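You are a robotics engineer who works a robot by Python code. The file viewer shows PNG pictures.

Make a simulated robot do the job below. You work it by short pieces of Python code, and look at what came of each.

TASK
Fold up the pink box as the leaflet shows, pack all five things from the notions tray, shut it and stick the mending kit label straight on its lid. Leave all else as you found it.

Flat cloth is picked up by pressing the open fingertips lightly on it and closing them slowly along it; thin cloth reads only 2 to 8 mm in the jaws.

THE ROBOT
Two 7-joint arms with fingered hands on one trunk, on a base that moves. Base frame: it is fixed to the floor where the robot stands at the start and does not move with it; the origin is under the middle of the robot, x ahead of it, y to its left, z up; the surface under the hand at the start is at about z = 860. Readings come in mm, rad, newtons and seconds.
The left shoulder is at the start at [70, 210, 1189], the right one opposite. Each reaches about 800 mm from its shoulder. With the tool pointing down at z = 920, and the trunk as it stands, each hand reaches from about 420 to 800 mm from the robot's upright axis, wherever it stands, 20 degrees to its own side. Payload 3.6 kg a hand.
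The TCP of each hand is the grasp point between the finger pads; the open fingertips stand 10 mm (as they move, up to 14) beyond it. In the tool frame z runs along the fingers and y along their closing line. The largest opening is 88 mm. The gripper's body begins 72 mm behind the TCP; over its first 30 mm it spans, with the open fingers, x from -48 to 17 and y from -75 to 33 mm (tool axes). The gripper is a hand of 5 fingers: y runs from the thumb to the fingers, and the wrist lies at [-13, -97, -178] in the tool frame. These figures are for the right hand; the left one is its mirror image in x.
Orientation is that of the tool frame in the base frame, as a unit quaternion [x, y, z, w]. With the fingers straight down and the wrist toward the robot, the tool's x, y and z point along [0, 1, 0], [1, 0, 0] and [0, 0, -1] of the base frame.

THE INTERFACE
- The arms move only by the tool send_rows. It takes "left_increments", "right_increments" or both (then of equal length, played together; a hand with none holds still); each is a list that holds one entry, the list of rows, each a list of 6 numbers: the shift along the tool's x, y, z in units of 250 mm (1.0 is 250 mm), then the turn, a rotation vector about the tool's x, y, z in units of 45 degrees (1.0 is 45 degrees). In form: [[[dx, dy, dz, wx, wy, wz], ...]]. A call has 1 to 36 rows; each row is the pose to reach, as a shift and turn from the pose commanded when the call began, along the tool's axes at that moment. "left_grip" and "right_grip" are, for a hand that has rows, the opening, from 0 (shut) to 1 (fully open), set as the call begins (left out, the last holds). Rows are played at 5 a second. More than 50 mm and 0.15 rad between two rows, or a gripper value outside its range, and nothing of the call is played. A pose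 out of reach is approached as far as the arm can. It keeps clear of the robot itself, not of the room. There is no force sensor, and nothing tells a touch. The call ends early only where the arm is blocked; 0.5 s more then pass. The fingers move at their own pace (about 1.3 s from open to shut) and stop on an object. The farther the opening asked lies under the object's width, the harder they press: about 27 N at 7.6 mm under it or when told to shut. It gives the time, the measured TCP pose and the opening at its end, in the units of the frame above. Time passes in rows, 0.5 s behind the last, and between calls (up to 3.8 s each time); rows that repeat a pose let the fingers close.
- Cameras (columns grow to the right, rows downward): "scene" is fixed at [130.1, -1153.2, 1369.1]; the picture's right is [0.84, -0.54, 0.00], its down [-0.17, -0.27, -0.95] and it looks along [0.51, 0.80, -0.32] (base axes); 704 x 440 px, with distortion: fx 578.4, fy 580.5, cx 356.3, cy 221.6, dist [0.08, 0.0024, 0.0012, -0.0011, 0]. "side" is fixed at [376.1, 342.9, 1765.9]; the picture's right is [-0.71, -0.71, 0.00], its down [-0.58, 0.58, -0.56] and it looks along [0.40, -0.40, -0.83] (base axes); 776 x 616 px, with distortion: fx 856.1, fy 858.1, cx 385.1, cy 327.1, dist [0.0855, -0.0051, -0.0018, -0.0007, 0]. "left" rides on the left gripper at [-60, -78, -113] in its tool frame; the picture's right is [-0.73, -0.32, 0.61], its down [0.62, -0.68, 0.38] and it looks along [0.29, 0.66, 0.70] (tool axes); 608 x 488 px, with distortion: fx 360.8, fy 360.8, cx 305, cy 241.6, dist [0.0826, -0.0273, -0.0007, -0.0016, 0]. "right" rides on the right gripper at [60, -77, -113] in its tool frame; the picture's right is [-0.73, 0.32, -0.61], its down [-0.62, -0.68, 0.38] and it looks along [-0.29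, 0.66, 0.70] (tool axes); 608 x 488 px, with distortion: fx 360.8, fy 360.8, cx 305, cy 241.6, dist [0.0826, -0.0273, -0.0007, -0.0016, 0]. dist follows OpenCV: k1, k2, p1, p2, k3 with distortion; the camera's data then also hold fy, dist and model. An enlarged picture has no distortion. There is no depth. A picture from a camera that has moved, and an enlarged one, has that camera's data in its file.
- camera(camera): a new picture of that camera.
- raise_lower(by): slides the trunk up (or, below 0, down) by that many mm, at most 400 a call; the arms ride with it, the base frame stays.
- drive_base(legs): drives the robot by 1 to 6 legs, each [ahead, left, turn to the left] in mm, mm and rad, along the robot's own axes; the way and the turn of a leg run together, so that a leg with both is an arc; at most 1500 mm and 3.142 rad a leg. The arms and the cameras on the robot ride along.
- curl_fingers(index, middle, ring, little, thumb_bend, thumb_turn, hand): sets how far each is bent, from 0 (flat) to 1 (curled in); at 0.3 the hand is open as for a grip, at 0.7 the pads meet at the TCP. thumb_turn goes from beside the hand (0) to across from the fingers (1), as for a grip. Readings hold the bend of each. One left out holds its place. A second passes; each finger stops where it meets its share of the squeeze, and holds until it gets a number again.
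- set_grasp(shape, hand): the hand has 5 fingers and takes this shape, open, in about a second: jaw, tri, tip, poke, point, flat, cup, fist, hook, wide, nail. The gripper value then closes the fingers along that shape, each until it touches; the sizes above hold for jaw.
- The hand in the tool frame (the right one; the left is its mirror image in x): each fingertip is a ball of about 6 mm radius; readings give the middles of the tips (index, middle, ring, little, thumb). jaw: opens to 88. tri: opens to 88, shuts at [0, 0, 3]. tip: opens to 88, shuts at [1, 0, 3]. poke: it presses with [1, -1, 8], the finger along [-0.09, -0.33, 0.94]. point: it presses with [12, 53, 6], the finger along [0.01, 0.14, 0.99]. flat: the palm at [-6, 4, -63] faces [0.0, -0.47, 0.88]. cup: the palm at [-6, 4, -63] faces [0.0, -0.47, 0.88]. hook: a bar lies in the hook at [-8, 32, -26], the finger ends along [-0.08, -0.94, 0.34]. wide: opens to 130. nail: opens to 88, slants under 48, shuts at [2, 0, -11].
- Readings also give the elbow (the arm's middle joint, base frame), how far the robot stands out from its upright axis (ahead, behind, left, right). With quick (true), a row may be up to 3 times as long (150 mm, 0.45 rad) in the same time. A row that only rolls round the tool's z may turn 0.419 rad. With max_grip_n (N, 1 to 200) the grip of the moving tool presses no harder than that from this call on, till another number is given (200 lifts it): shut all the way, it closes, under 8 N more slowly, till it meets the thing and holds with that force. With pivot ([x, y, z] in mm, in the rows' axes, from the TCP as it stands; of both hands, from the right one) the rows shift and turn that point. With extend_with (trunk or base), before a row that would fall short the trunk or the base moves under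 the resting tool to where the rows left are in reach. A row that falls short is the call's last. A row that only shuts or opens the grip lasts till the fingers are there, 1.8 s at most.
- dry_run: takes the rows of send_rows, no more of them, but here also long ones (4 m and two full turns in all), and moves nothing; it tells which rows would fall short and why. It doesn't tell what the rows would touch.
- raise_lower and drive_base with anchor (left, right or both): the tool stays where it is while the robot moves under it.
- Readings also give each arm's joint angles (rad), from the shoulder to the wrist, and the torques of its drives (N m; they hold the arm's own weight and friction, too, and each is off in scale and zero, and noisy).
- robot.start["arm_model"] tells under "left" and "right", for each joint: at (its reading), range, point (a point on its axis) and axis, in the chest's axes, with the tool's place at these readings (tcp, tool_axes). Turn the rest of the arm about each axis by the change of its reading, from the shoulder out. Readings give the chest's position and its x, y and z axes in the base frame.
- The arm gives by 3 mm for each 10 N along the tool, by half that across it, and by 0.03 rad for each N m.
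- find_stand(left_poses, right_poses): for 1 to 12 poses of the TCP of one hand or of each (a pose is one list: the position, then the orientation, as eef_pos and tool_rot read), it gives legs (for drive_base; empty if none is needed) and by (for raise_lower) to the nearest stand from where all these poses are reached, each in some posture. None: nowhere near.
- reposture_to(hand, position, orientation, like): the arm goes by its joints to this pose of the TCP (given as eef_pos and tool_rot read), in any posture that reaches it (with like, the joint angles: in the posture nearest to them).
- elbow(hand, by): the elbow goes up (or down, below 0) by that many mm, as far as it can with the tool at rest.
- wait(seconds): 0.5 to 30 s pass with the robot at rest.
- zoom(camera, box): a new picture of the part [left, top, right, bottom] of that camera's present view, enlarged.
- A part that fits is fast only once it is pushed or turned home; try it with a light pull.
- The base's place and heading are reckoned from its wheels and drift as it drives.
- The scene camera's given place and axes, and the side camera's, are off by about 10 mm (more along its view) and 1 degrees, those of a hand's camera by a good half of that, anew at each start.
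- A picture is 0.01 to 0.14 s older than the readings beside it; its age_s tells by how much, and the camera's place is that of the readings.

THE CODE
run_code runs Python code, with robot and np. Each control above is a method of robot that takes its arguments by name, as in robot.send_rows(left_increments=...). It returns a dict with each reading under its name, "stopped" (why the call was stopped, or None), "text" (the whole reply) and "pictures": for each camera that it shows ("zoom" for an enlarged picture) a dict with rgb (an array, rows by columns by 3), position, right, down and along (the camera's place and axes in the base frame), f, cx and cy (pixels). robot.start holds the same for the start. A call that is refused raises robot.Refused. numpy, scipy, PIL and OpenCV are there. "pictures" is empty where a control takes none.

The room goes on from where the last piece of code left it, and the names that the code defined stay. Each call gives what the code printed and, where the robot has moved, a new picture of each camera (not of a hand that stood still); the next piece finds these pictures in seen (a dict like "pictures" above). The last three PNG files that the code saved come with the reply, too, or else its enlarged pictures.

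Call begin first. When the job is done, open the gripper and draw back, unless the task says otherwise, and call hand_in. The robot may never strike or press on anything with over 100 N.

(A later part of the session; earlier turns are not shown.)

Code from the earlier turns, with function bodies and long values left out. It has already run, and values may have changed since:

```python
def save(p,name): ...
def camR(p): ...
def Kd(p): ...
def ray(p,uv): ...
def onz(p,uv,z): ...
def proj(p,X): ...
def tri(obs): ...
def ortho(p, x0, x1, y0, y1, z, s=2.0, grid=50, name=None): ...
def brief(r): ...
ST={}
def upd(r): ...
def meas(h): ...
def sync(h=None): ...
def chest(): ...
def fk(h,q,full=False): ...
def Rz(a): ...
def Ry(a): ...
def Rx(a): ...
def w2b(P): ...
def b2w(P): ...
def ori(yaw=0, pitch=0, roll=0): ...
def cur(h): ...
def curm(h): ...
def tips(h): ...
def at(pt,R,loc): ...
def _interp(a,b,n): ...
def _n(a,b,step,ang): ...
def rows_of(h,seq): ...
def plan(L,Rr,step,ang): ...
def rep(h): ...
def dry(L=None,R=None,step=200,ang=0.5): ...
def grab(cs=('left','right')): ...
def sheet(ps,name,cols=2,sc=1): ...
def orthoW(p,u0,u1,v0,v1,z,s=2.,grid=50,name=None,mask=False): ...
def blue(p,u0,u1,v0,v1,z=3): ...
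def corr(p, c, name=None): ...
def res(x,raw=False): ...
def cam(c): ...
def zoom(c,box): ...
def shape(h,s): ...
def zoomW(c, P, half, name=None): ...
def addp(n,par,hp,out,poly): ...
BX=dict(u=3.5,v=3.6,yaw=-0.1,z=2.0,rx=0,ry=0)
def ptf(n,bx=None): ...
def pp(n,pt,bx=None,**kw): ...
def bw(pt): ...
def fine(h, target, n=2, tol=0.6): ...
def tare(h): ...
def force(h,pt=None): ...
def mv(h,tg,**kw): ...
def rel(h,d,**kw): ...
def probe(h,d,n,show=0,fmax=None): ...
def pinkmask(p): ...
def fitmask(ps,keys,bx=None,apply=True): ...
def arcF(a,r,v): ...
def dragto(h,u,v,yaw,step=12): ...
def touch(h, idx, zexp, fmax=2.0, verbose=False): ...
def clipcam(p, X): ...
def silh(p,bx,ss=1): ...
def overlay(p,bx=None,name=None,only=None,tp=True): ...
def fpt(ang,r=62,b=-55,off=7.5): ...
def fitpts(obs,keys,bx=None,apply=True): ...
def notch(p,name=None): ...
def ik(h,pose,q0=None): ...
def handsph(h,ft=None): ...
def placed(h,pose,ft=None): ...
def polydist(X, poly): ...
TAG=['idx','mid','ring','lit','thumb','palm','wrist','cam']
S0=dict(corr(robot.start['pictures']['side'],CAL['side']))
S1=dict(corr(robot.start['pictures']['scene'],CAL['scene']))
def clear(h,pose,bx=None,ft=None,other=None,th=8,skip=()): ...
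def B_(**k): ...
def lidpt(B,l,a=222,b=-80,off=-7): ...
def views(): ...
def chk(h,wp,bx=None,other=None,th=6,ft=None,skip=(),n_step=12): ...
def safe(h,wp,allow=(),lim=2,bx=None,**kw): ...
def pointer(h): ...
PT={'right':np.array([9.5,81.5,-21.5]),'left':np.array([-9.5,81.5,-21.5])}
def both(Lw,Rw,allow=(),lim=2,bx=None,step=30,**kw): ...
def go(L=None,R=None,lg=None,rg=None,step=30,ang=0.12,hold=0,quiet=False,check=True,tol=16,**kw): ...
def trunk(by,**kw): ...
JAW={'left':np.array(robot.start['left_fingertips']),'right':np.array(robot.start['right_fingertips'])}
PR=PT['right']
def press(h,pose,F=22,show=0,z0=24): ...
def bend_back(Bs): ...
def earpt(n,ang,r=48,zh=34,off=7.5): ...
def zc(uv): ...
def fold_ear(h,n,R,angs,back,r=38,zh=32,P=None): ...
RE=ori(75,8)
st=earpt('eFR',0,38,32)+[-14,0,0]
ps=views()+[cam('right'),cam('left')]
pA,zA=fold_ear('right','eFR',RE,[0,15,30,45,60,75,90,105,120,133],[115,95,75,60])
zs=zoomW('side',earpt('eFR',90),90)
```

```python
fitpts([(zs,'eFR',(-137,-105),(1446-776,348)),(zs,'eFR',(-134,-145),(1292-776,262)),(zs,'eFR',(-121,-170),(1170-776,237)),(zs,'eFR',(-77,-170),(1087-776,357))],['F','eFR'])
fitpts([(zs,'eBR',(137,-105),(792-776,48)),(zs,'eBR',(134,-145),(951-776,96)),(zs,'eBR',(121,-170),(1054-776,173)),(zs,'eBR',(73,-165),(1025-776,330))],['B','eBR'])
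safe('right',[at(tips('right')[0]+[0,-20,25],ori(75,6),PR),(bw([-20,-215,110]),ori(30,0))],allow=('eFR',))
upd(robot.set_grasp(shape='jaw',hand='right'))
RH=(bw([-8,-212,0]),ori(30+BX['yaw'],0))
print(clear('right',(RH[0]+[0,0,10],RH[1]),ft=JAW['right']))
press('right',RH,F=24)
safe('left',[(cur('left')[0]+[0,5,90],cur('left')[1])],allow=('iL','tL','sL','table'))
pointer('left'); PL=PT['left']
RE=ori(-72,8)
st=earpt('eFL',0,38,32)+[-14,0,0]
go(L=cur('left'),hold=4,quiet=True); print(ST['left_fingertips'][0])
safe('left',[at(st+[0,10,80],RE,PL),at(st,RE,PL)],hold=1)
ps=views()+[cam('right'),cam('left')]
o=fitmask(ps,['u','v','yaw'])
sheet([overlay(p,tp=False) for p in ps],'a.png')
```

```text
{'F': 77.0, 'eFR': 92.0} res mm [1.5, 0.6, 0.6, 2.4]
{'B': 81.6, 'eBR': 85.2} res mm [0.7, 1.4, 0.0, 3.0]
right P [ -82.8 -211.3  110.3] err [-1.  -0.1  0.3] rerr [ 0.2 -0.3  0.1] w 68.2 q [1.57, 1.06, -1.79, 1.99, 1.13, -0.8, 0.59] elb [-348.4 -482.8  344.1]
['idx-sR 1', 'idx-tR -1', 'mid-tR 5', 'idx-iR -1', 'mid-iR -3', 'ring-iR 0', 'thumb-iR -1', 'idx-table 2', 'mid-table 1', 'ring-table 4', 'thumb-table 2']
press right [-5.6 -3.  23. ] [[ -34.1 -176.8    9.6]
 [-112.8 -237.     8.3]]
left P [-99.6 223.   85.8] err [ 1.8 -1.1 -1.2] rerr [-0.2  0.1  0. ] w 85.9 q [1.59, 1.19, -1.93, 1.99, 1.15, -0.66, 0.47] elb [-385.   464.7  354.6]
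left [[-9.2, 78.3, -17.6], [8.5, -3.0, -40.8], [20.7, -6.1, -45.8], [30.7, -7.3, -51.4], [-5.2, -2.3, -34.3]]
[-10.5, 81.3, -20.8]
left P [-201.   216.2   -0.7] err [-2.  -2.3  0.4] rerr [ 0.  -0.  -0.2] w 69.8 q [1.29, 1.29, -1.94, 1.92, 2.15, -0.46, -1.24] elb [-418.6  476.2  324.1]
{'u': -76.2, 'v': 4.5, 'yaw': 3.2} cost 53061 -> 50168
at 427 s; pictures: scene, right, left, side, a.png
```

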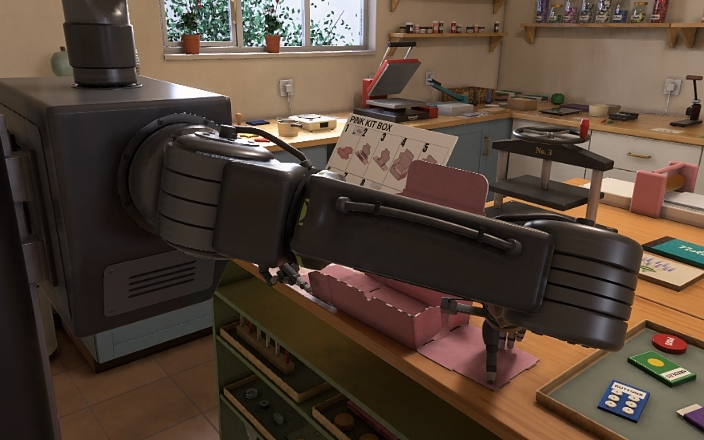

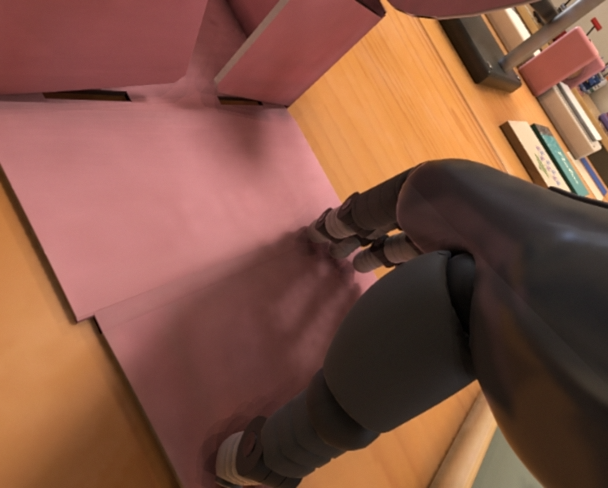

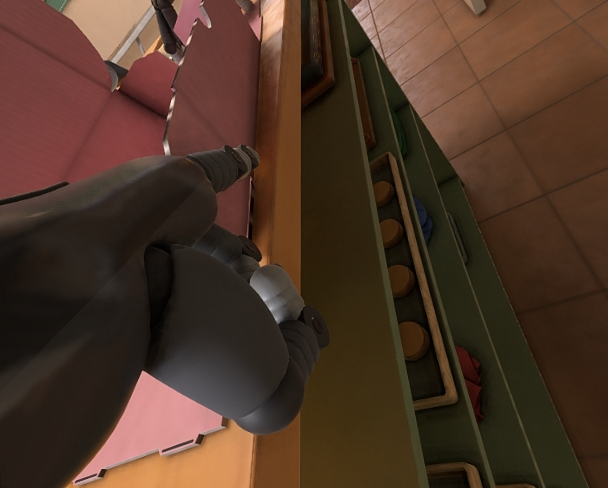

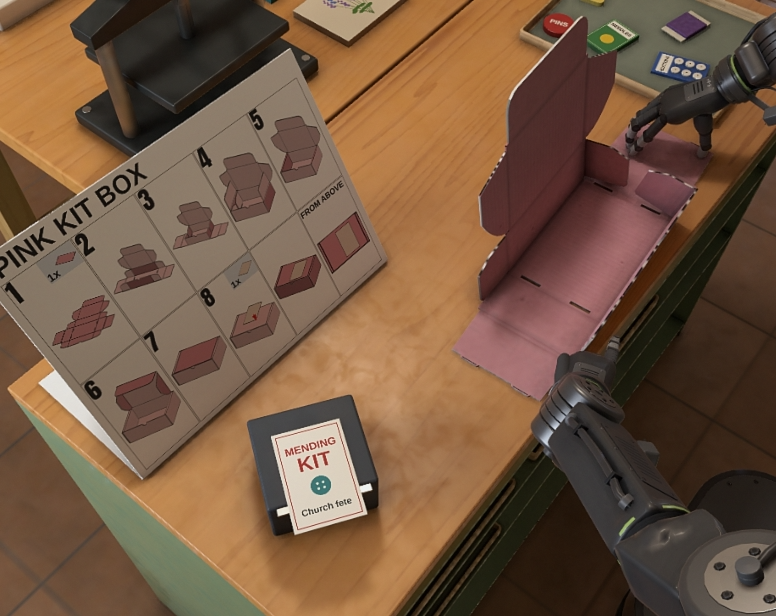

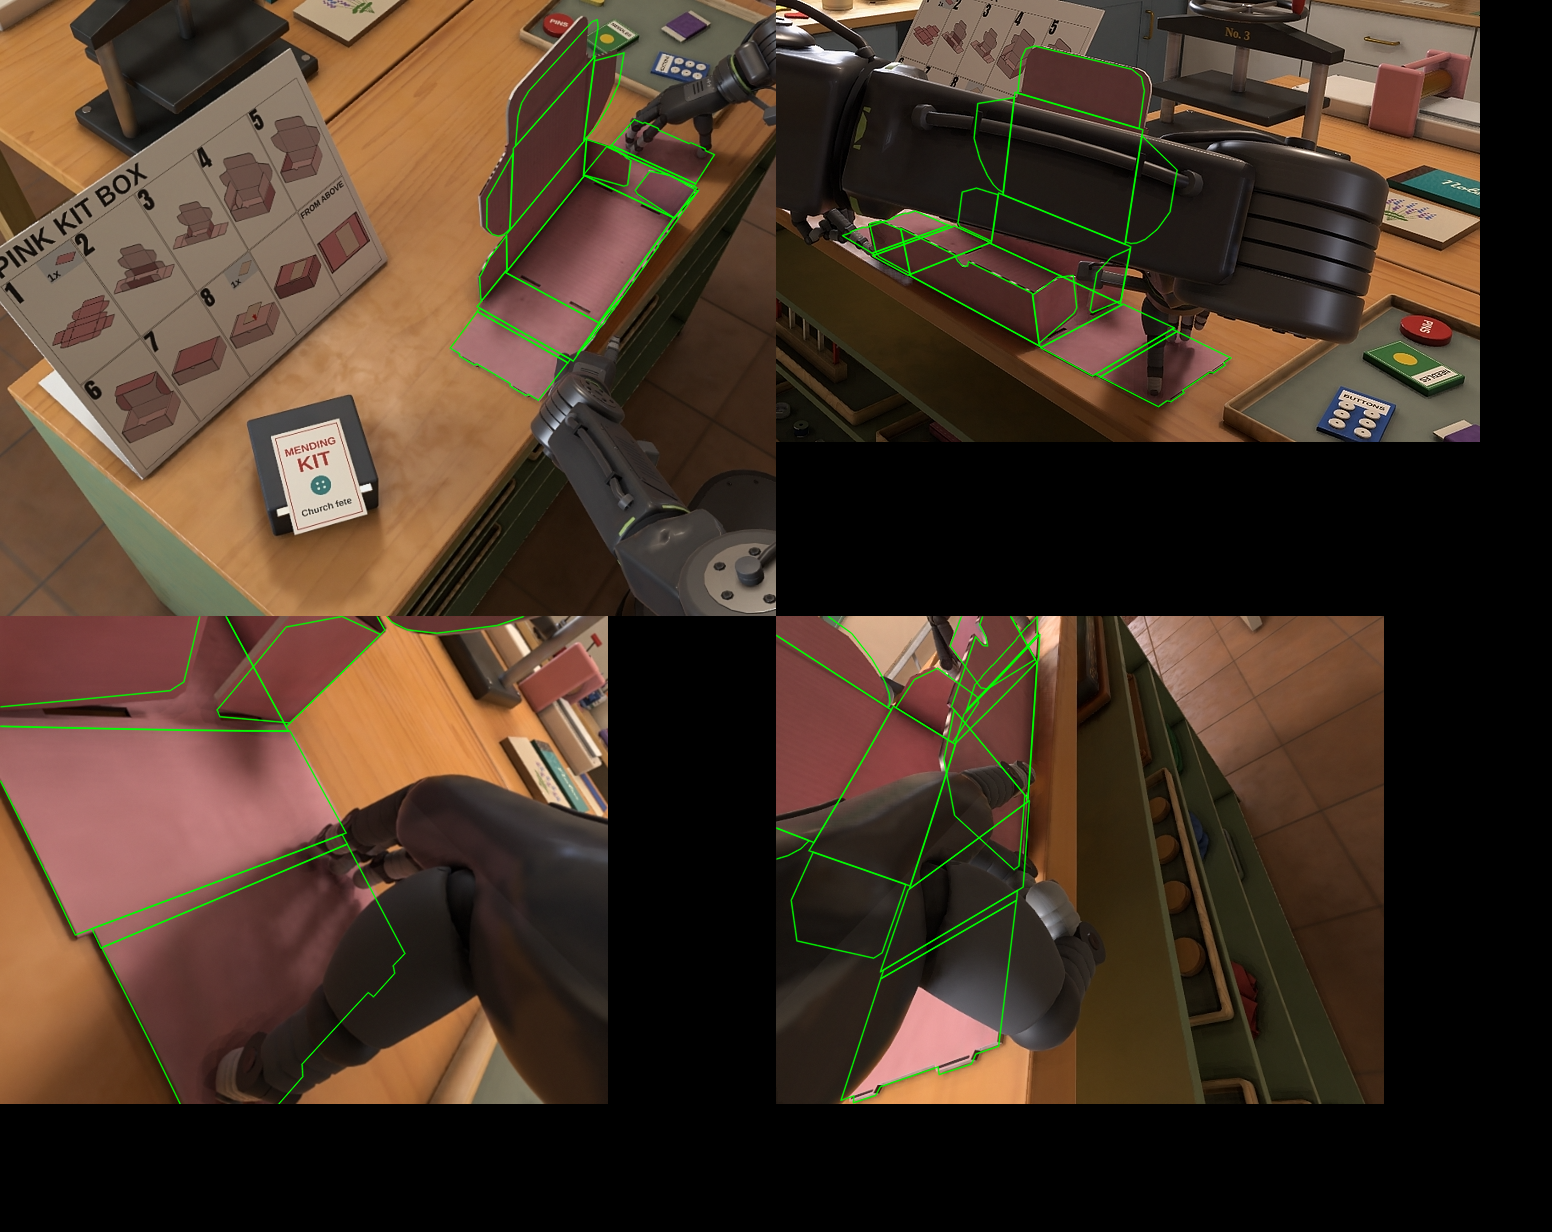

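```python
BX.update(B=80,lid=0.5)
pA,zA=fold_ear('left','eFL',RE,[0,15,30,45,60,75,90,105,120,134],[115,95,75,60])
BX['eFL']=87
RB=ori(-84,8)
st=earpt('eBL',0,38,32)+[14,0,0]
wp=[at(tips('left')[0]+[0,25,5],RE,PL),at(bw([0,200,45]),ori(-78,8),PL),at(st+[0,55,8],RB,PL),at(st,RB,PL)]
q=None
for w in wp: q,e=ik('left',w,q); print(e,q,clear('left',w,th=25))
safe('left',wp[:2],allow=('eFL',),hold=1)
zs=zoomW('side',earpt('eFL',90),110)
sheet([overlay(zA,B_(eFL=134),only=['eFL','F','base'],tp=False),overlay(zs,B_(eFL=87),only=['eFL','F','base','eBL'],tp=False),overlay(cam('left'),tp=False)],'a.png')
```

```text
F [-0.2  0.7 -3.2] tip err [5.7 2.1 3.1]
0.002345966193423813 [ 1.3  1.2 -1.9  1.7  2.3 -0.6 -1.3] []
0.008893517253655163 [ 1.3  1.1 -1.8  1.3  2.4 -0.9 -1.6] []
9.378273799332902 [ 1.2  0.5 -1.6  0.2  2.5 -1.4 -1.9] []
0.013632979646808535 [ 1.2  0.4 -1.7  0.3  2.5 -1.3 -1.8] ['idx-eBL 11', 'mid-table 20', 'thumb-table 20']
left P [-92.5 281.2  11.7] err [ 1.7 -1.  -0.7] rerr [-0.4 -0.  -0.4] w 69.0 q [1.3, 1.07, -1.79, 1.33, 2.48, -0.91, -1.62] elb [-361.5  442.1  303.5]
at 436 s; pictures: scene, left, side, a.png
```

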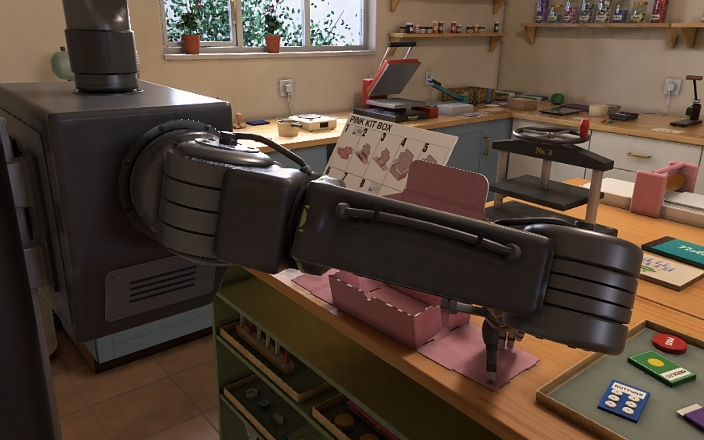

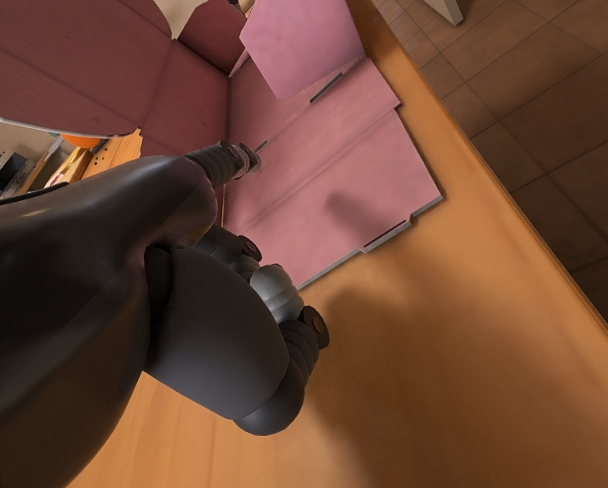

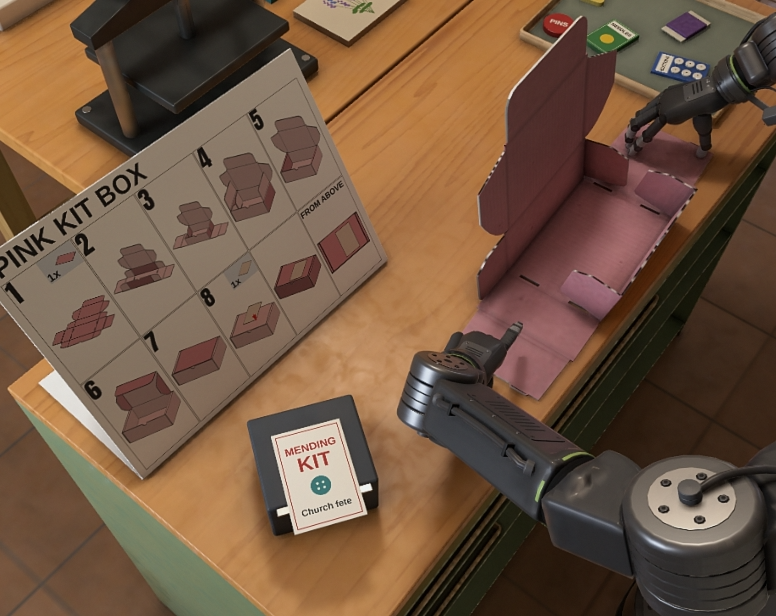

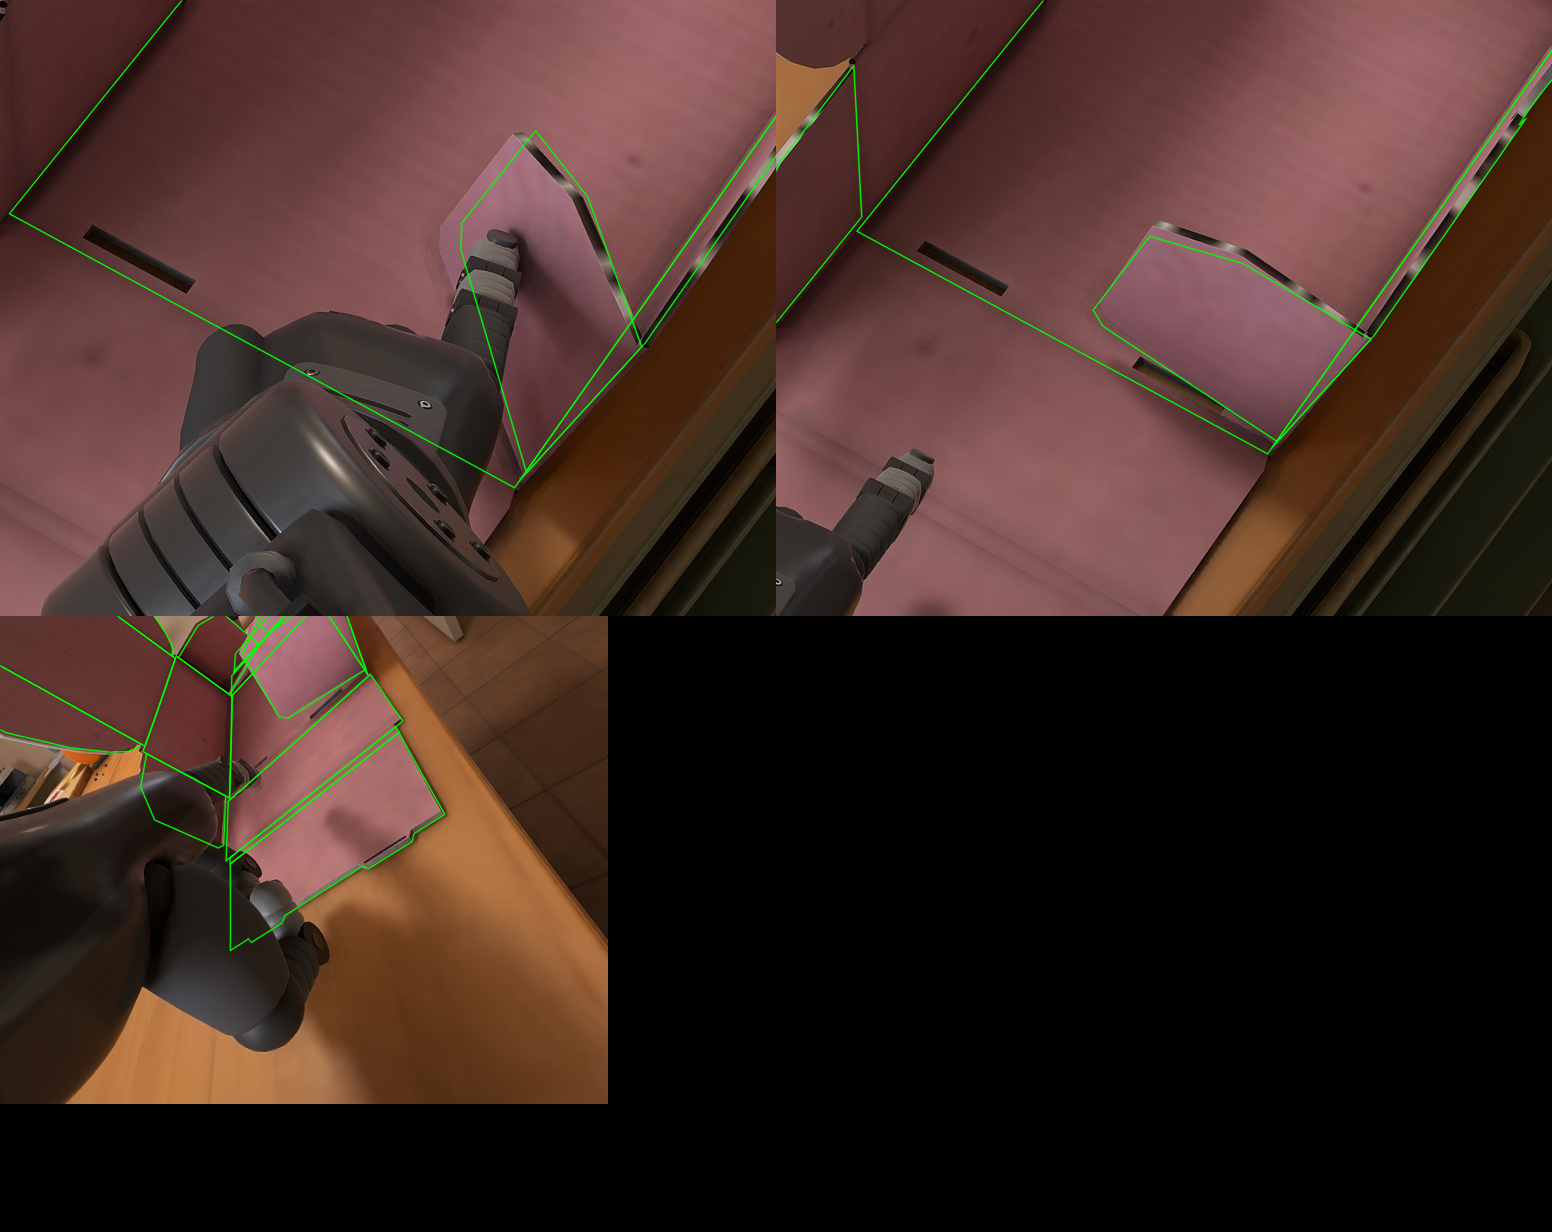

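```python
BX['eFL']=88.5
LAB=[b2w(tri([(S0,a),(S1,b)])[0]) for a,b in [((271,433),(295.6,210.3)),((339,419),(296,201)),((367,516),(251,201.3)),((295,534),(248.9,210.7))]]
print(np.array(LAB))
LAB2=[b2w(tri([(S0,a),(S1,b)])[0]) for a,b in [((271,433),(296,201)),((339,419),(295.6,210.3)),((367,516),(248.9,210.7)),((295,534),(251,201.3))]]
print(np.array(LAB2),[tri([(S0,a),(S1,b)])[1] for a,b in [((271,433),(296,201)),((339,419),(295.6,210.3)),((367,516),(248.9,210.7)),((295,534),(251,201.3))]])
```

```text
[[  36.2  508.4   55.7]
 [ -12.3  454.8   95.5]
 [-103.   518.8   94.8]
 [ -61.8  576.1   54.5]]
[[  33.4  511.6   77.1]
 [ -10.5  450.6   75.4]
 [-104.1  516.1   74.6]
 [ -61.5  577.7   76.1]] [[1.6, 1.6], [0.5, 0.5], [2.0, 2.0], [0.2, 0.2]]
at 436 s; pictures: none, as the robot has not moved
```

```python
_clear0=clear
OBS={'disp':(np.array([-18,505.]),88,78)}
def clear(h,pose,bx=None,ft=None,other=None,th=8,skip=()):
    out=_clear0(h,pose,bx,ft,other,th,skip); S=placed(h,pose,ft)
    for n,(c,r,z) in OBS.items():
        if n in skip: continue
        d=np.hypot(np.maximum(np.linalg.norm(S[:,:2]-c,axis=1)-r,0),np.maximum(S[:,2]-z,0))-S[:,3]
        if d.min()<th: out.append('%s-%s %.0f'%(TAG[int(S[d.argmin(),4])],n,d.min()))
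    return out
RB=ori(-70,8)
st=earpt('eBL',0,38,32)+[14,0,0]
wp=[at(bw([50,195,45]),ori(-66,6),PL),at(st+[0,48,6],ori(-62,6),PL),at(st,RB,PL)]
safe('left',wp,hold=1)
angs=[0,15,30,45,60,75,90,105,120,134]; back=[115,95,75,60]
w1=[at(earpt('eBL',a,38,32),ori(-70-min(a,60)/60*12,8),PL) for a in angs]; w2=[at(earpt('eBL',a,38,32),ori(-82,8),PL) for a in back]
print(chk('left',w1+w2,B_(eBL=110)))
mv('left',w1,step=12,hold=1,quiet=True); zA=zoomW('side',earpt('eBL',90),90)
mv('left',w2+[at(earpt('eBL',60,38,32)+[-15,50,10],ori(-80,8),PL)],step=12,hold=2,quiet=True)
BX['eBL']=88
zs=zoomW('side',bw([0,60,30]),150)
sheet([overlay(zA,B_(eBL=134),only=['eBL','B','base'],tp=False),overlay(zs,only=['eFL','F','base','eBL','B'],tp=False),overlay(cam('left'),tp=False)],'a.png')
```

```text
left P [ -6.7 227.3   0.2] err [-1.2 -0.8  0.6] rerr [-0.  -0.  -0.1] w 69.0 q [1.25, 0.77, -1.72, 1.0, 2.46, -0.86, -1.49] elb [-299.   381.1  282.8]
{'idx-eBL': (-6.0, 9)}
at 447 s; pictures: scene, left, side, a.png
```

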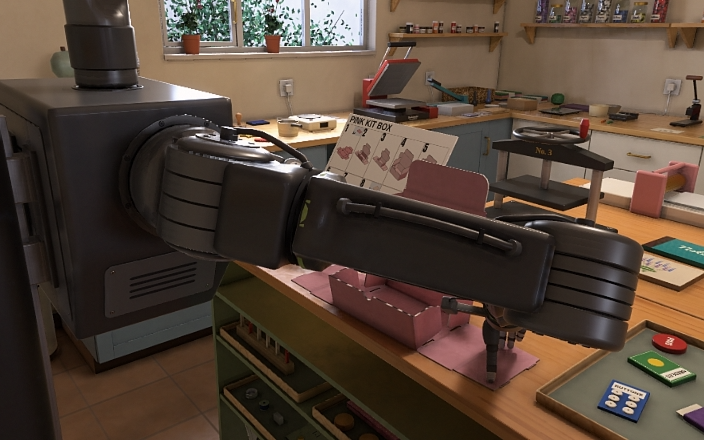

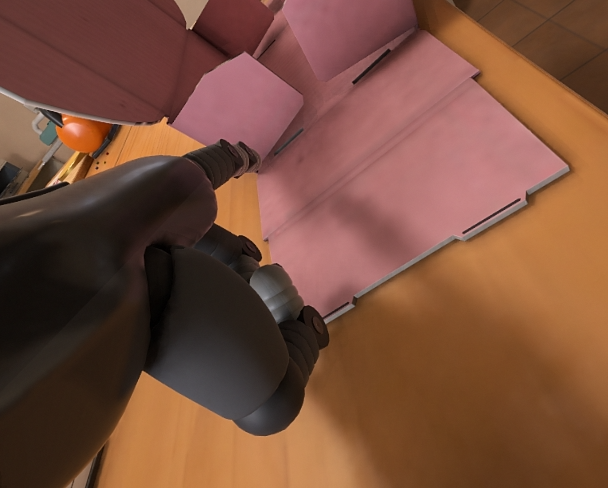

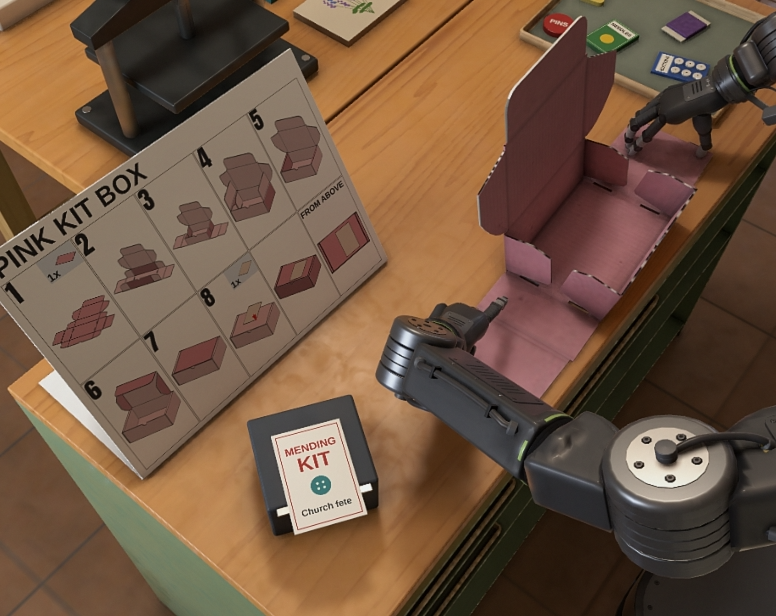

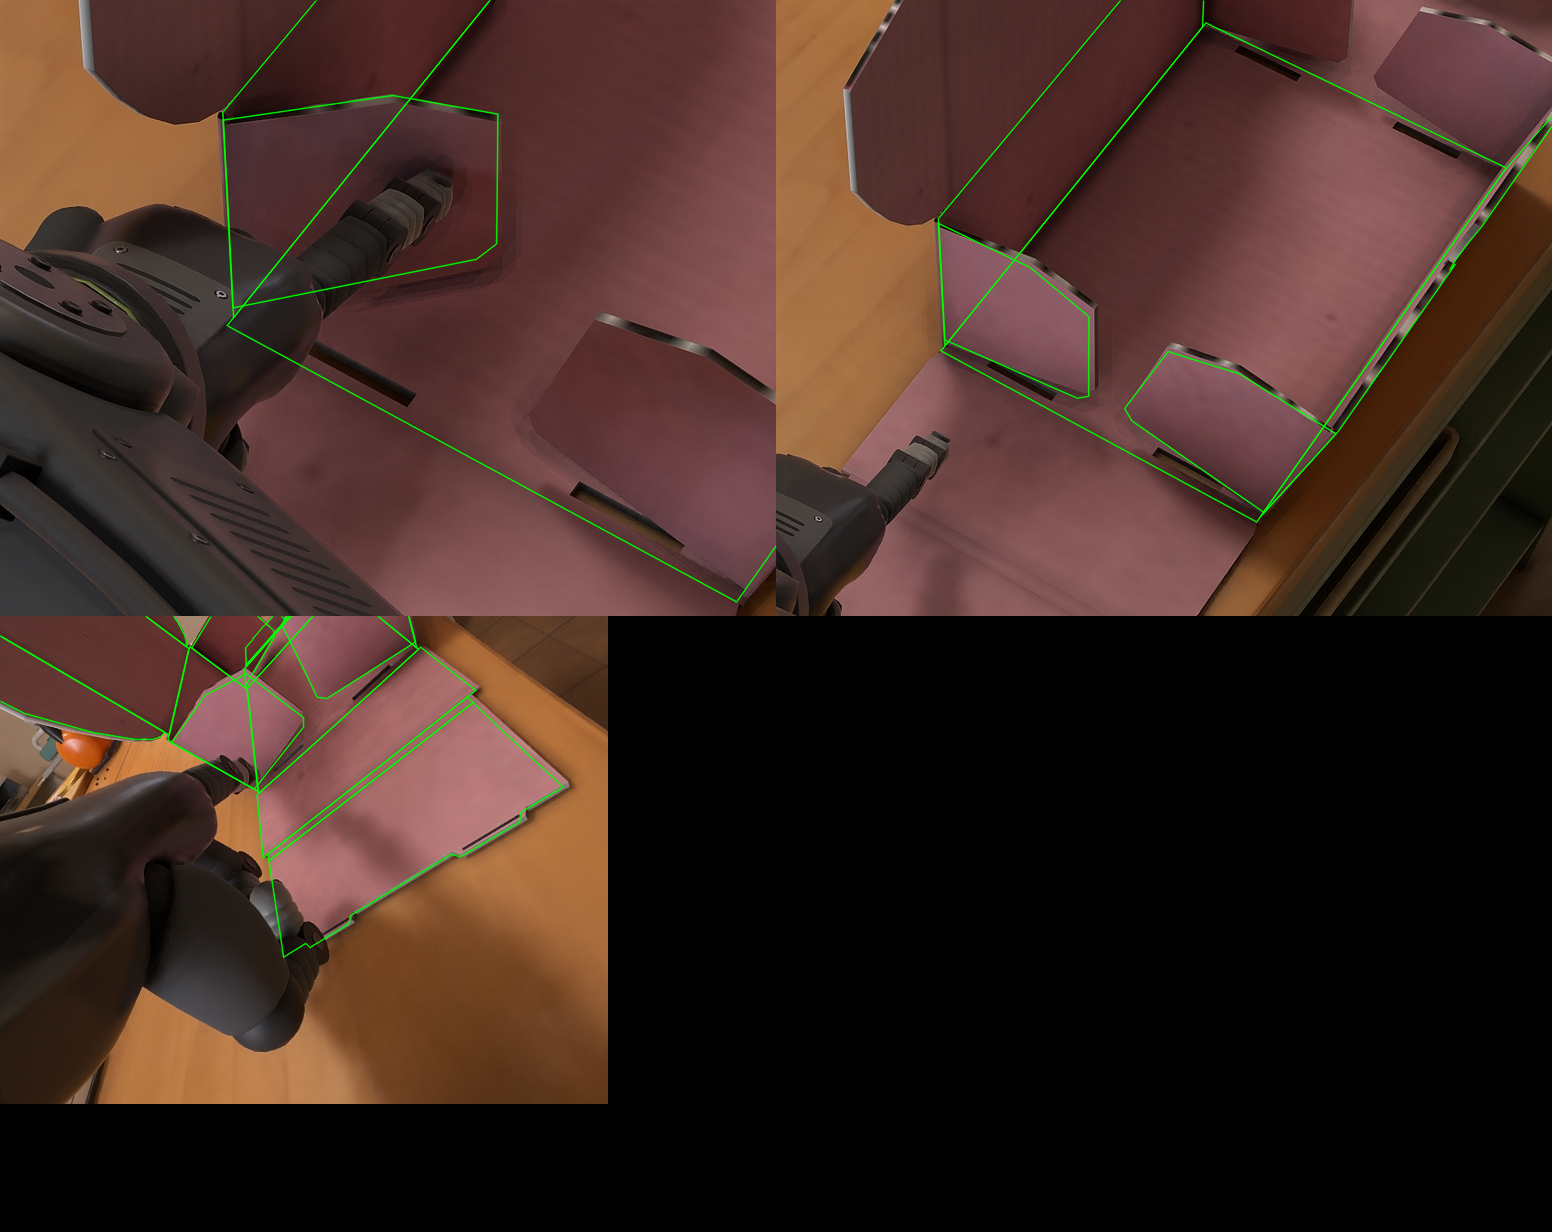

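```python
BX.update(eBL=94,eFL=90,F=78)
safe('right',[(cur('right')[0]+[0,0,110],cur('right')[1])],allow=('iR','tR','sR','table'))
safe('left',[at(bw([-45,285,60]),ori(-80,2),PL)])
trunk(60,anchor='both')
ps=views()+[cam('right'),cam('left')]
o=fitmask(ps,['u','v','yaw','B','lid'])
G=pp('F',[-69.5-48,25,0]); RG=ori(BX['yaw'],12)
print(G,ik('right',(G,RG)))
go(R=[([-120,-120,130],ori(20,10)),(G+[-4,0,60],RG)],rg=0.4,hold=3); print(ST['right_fingertips'])
print(clear('right',(G,RG)))
sheet([overlay(cam('right'),tp=False),overlay(zoomW('side',G,110),only=['F','eFL','eFR'])],'a.png')
```

```text
right P [ -74.  -209.   114.7] err [-3.9 -1.7  4.7] rerr [ 0.3 -0.2  0.4] w 81.7 q [1.54, 1.04, -1.77, 1.94, 1.21, -0.75, 0.44] elb [-346.7 -478.9  350.9]
left P [-142.   363.    38.1] err [-0.3 -4.7  2.4] rerr [-0.1  0.1  0.1] w 69.3 q [1.29, 1.29, -1.7, 1.42, 2.31, -1.06, -1.6] elb [-417.9  475.9  327.8]
trunk None [201.2, -464.6, 1282.0]
{'u': -75.8, 'v': 5.1, 'yaw': 3.1, 'B': 79.6, 'lid': 0.3} cost 49046 -> 48439
[-156.5   25.8   49. ] (array([ 1.5,  0.1, -2.2,  1.9,  0.4, -1.4,  2.2]), 0.04429903069261903)
right P [-160.8   24.8  108.2] err [-0.3 -1.  -0.8] rerr [-0.1  0.   0. ] w 32.8 q [1.68, 0.02, -2.23, 2.01, 0.59, -1.41, 2.28] elb [-219.5 -216.3  439.4]
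[[4.8, 23.1, 2.8], [-8.6, 24.0, 4.4], [-22.8, 24.4, 0.4], [-35.5, 25.5, -10.6], [0.0, -24.3, 2.9]]
[]
at 460 s; pictures: scene, right, left, side, a.png
```

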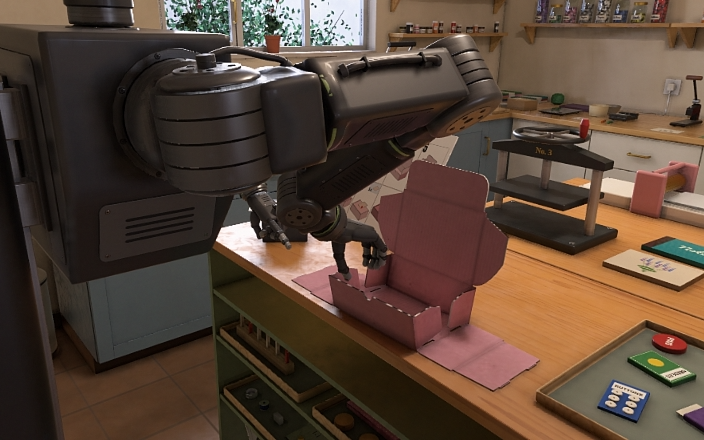

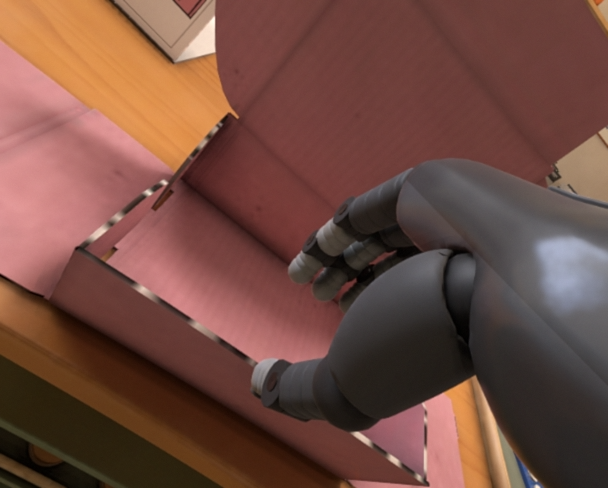

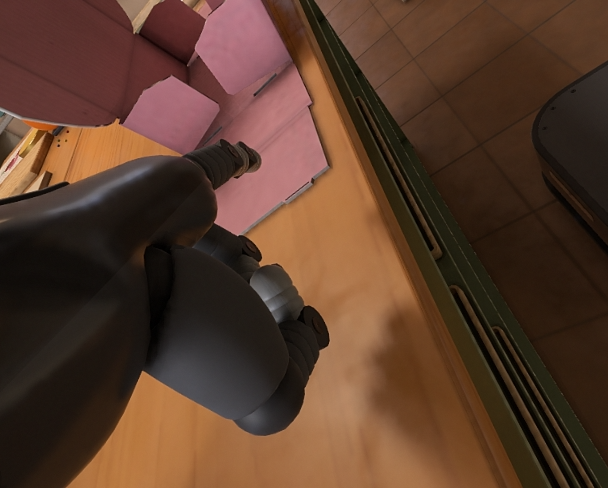

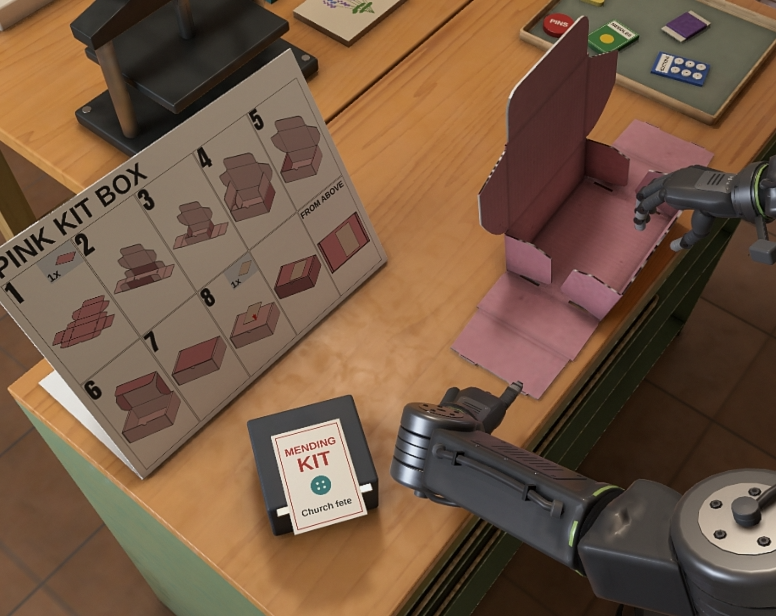

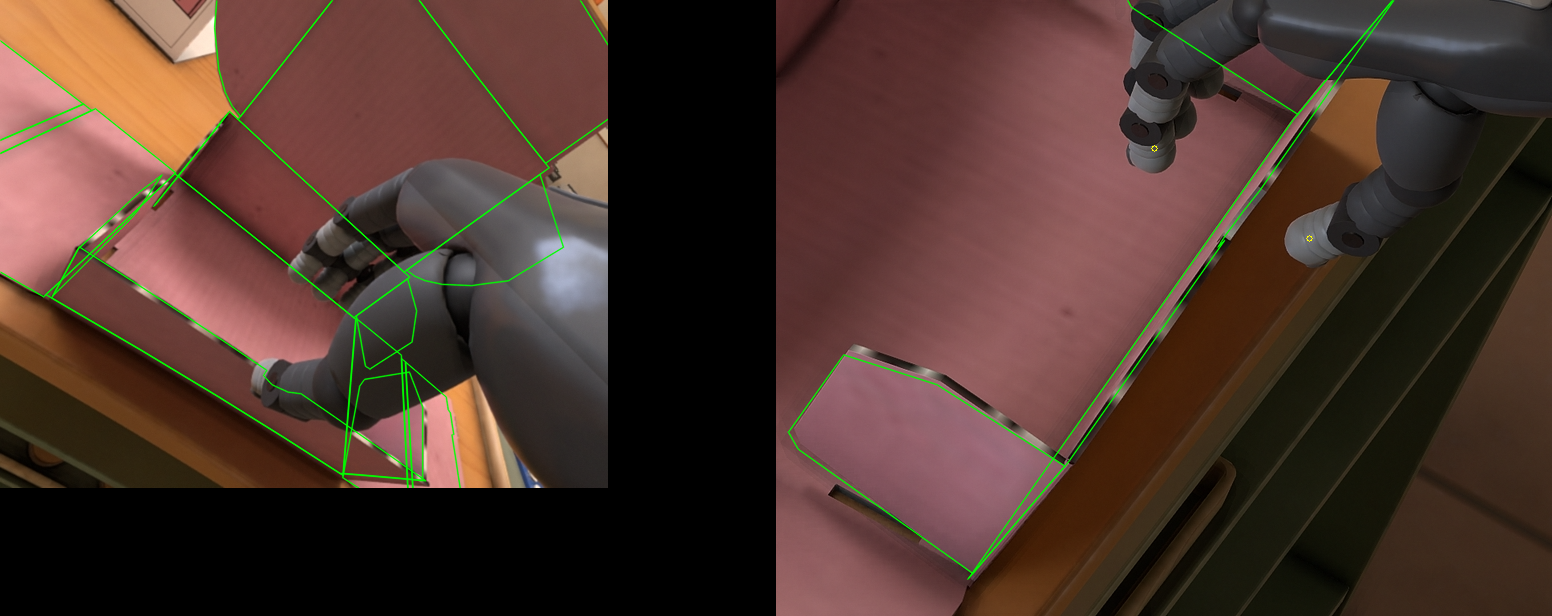

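```python
go(R=(G,RG),step=15,hold=1,quiet=True)
go(R=cur('right'),rg=0.0,hold=4,max_grip_n=16); print(ST['right_fingertips'])
def tilted(deg,bx=None):
    # box pose with its front raised about the back edge of the base
    b=dict(bx or BX); a=np.radians(deg); d=71*(1-np.cos(a)); c=Rz(b['yaw'])@[d,0,0]
    b.update(ry=deg,u=b['u']+c[0],v=b['v']+c[1],z=2+71*np.sin(a)); return b
wp=[(pp('F',[-69.5-48,25,0],tilted(t)),ori(BX['yaw'],12-t)) for t in (5,10,16)]
go(R=wp,step=10,hold=2)
ps=views()+[cam('right'),cam('left')]
o=fitmask(ps,['u','v','yaw','z','ry','B','sL'],tilted(16),apply=False); bt=dict(tilted(16),**o)
print(pp('iL',[-45,251,0],bt))
sheet([overlay(p,bt) for p in ps],'a.png')
```

```text
right P [-155.9   25.4   48.8] err [ 0.7 -0.4 -0.2] rerr [-0.3  0.   0.2] w 0.0 q [1.54, -0.01, -2.31, 1.88, 0.48, -1.37, 2.32] elb [-219.9 -206.7  390.1]
[[0.1, 4.8, 3.1], [-9.6, 3.1, 4.5], [-22.9, 0.8, 0.6], [-35.7, 0.9, -11.1], [1.2, -5.0, 2.2]]
right P [-136.6   28.2   87.3] err [ 1.1  1.4 -1.3] rerr [ 0.   0.2 -0.1] w 0.0 q [1.64, 0.1, -2.14, 1.81, 0.87, -1.14, 1.96] elb [-217.5 -240.3  430.7]
{'u': -90.8, 'v': -9.3, 'yaw': -13.9, 'z': 31.8, 'ry': 17.5, 'B': 80.8, 'sL': -1.1} cost 122242 -> 48662
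[-73.  244.8  42.7]
at 466 s; pictures: scene, right, side, a.png
```

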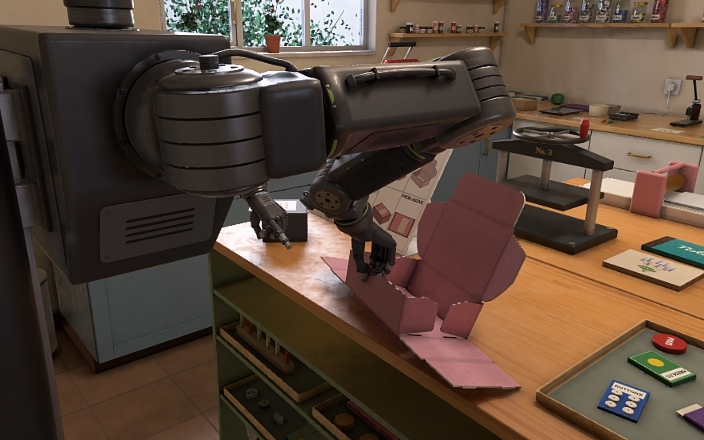

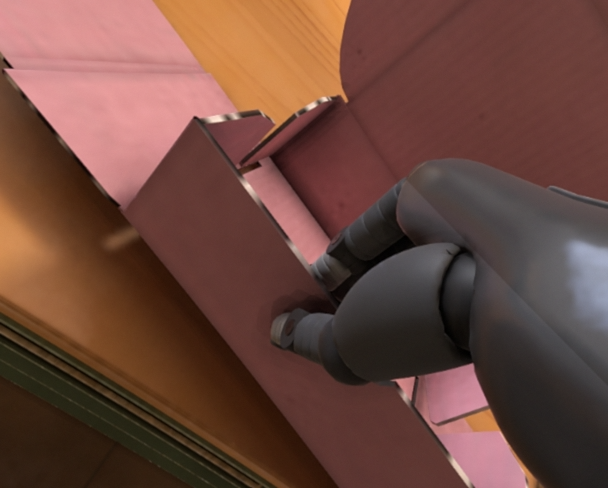

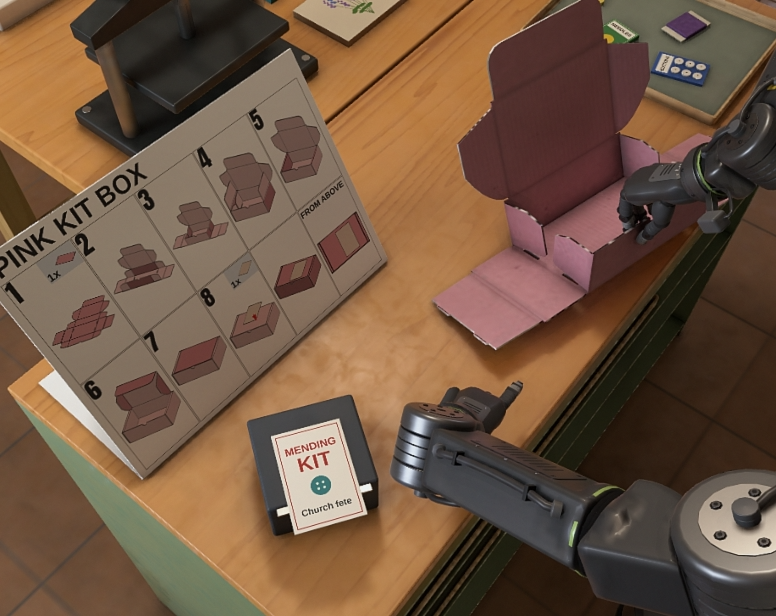

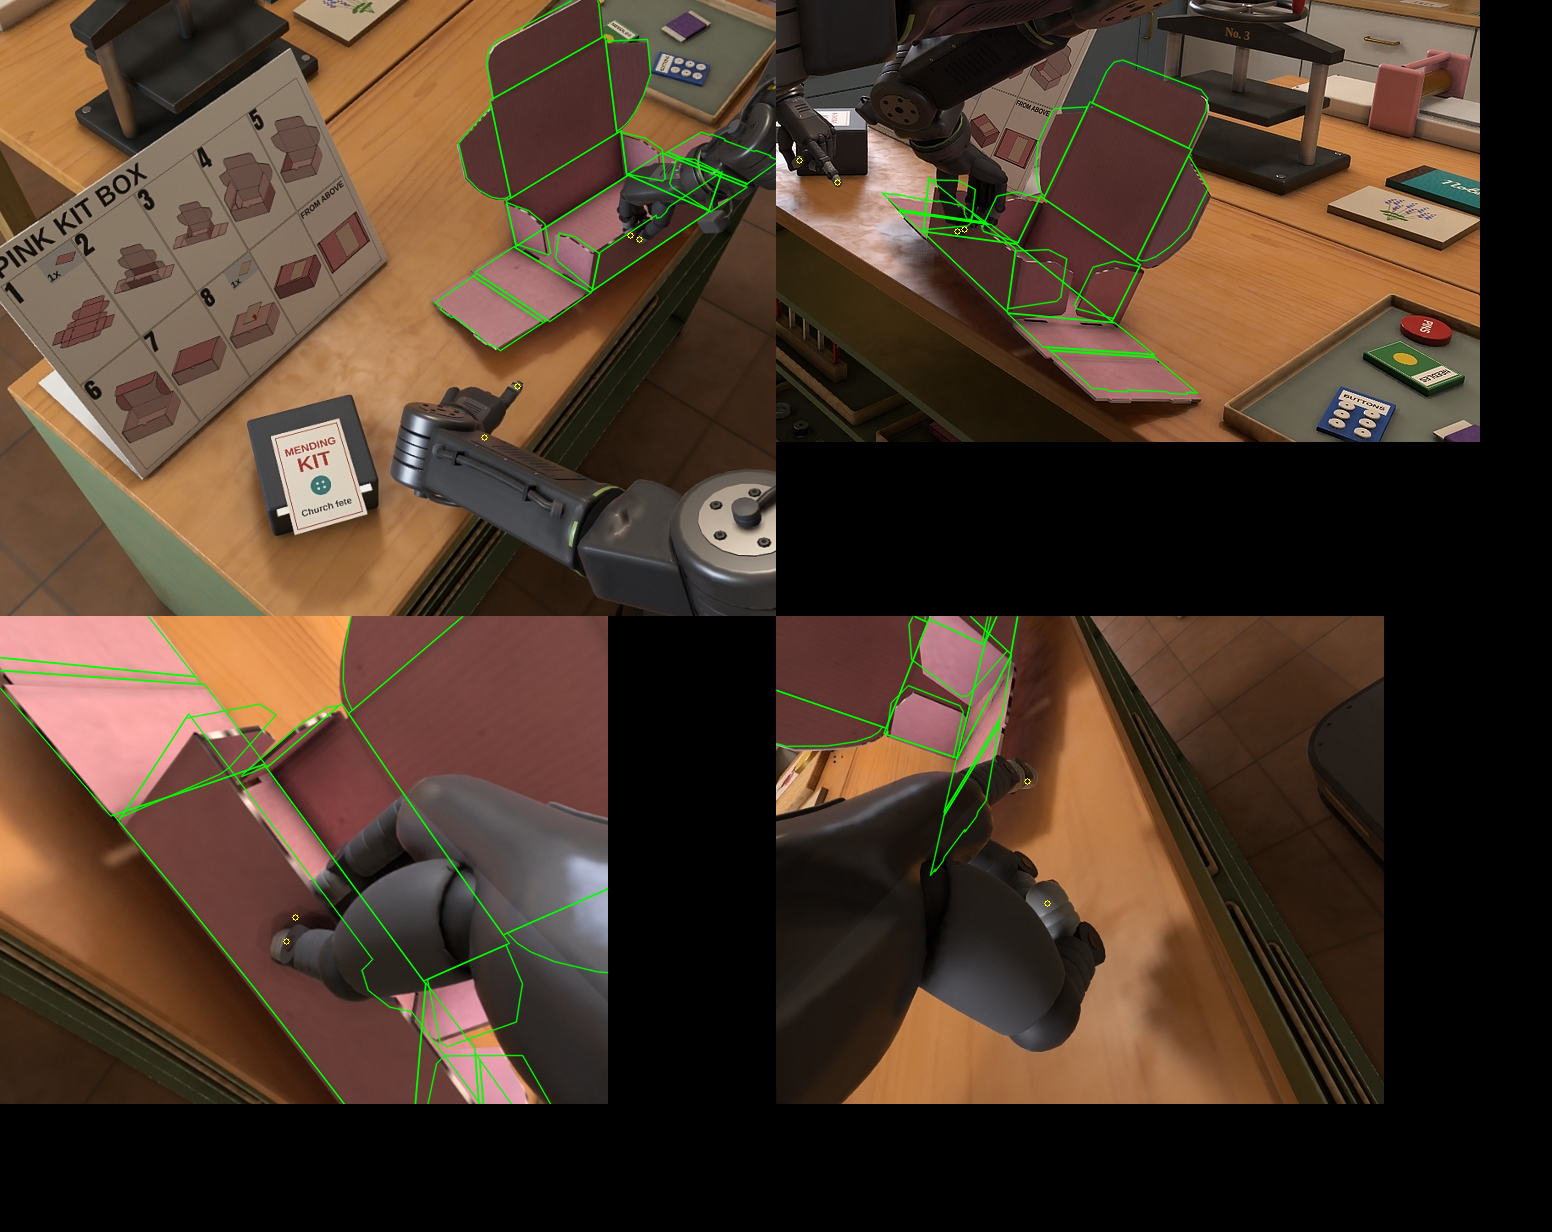

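```python
P,R=cur('right')
go(R=(P+[6,-4,0],Rz(14)@R),step=10,ang=0.05,hold=2)
ps=views()+[cam('right'),cam('left')]
b0=dict(bt,u=-76,v=4,yaw=0,F=68,z=27,rx=1)
o=fitmask(ps,['u','v','yaw','z','ry','rx','B'],b0,apply=False); bt=dict(b0,**o)
print(pp('iL',[-45,251,0],bt),pp('iR',[-45,-251,0],bt))
sheet([overlay(p,bt) for p in ps],'a.png')
```

```text
right P [-130.9   24.3   88.7] err [0.9 1.5 0.1] rerr [ 0.1  0.2 -0.3] w 0.0 q [1.59, 0.21, -2.08, 1.82, 0.79, -1.04, 1.68] elb [-222.3 -270.   413.3]
{'u': -70.6, 'v': 5.8, 'yaw': 6.0, 'z': 22.2, 'ry': 15.3, 'rx': 0.3, 'B': 79.5} cost 73436 -> 42397
[-140.4  250.8   32.7] [ -87.9 -248.4   32.8]
at 468 s; pictures: scene, right, side, a.png
```

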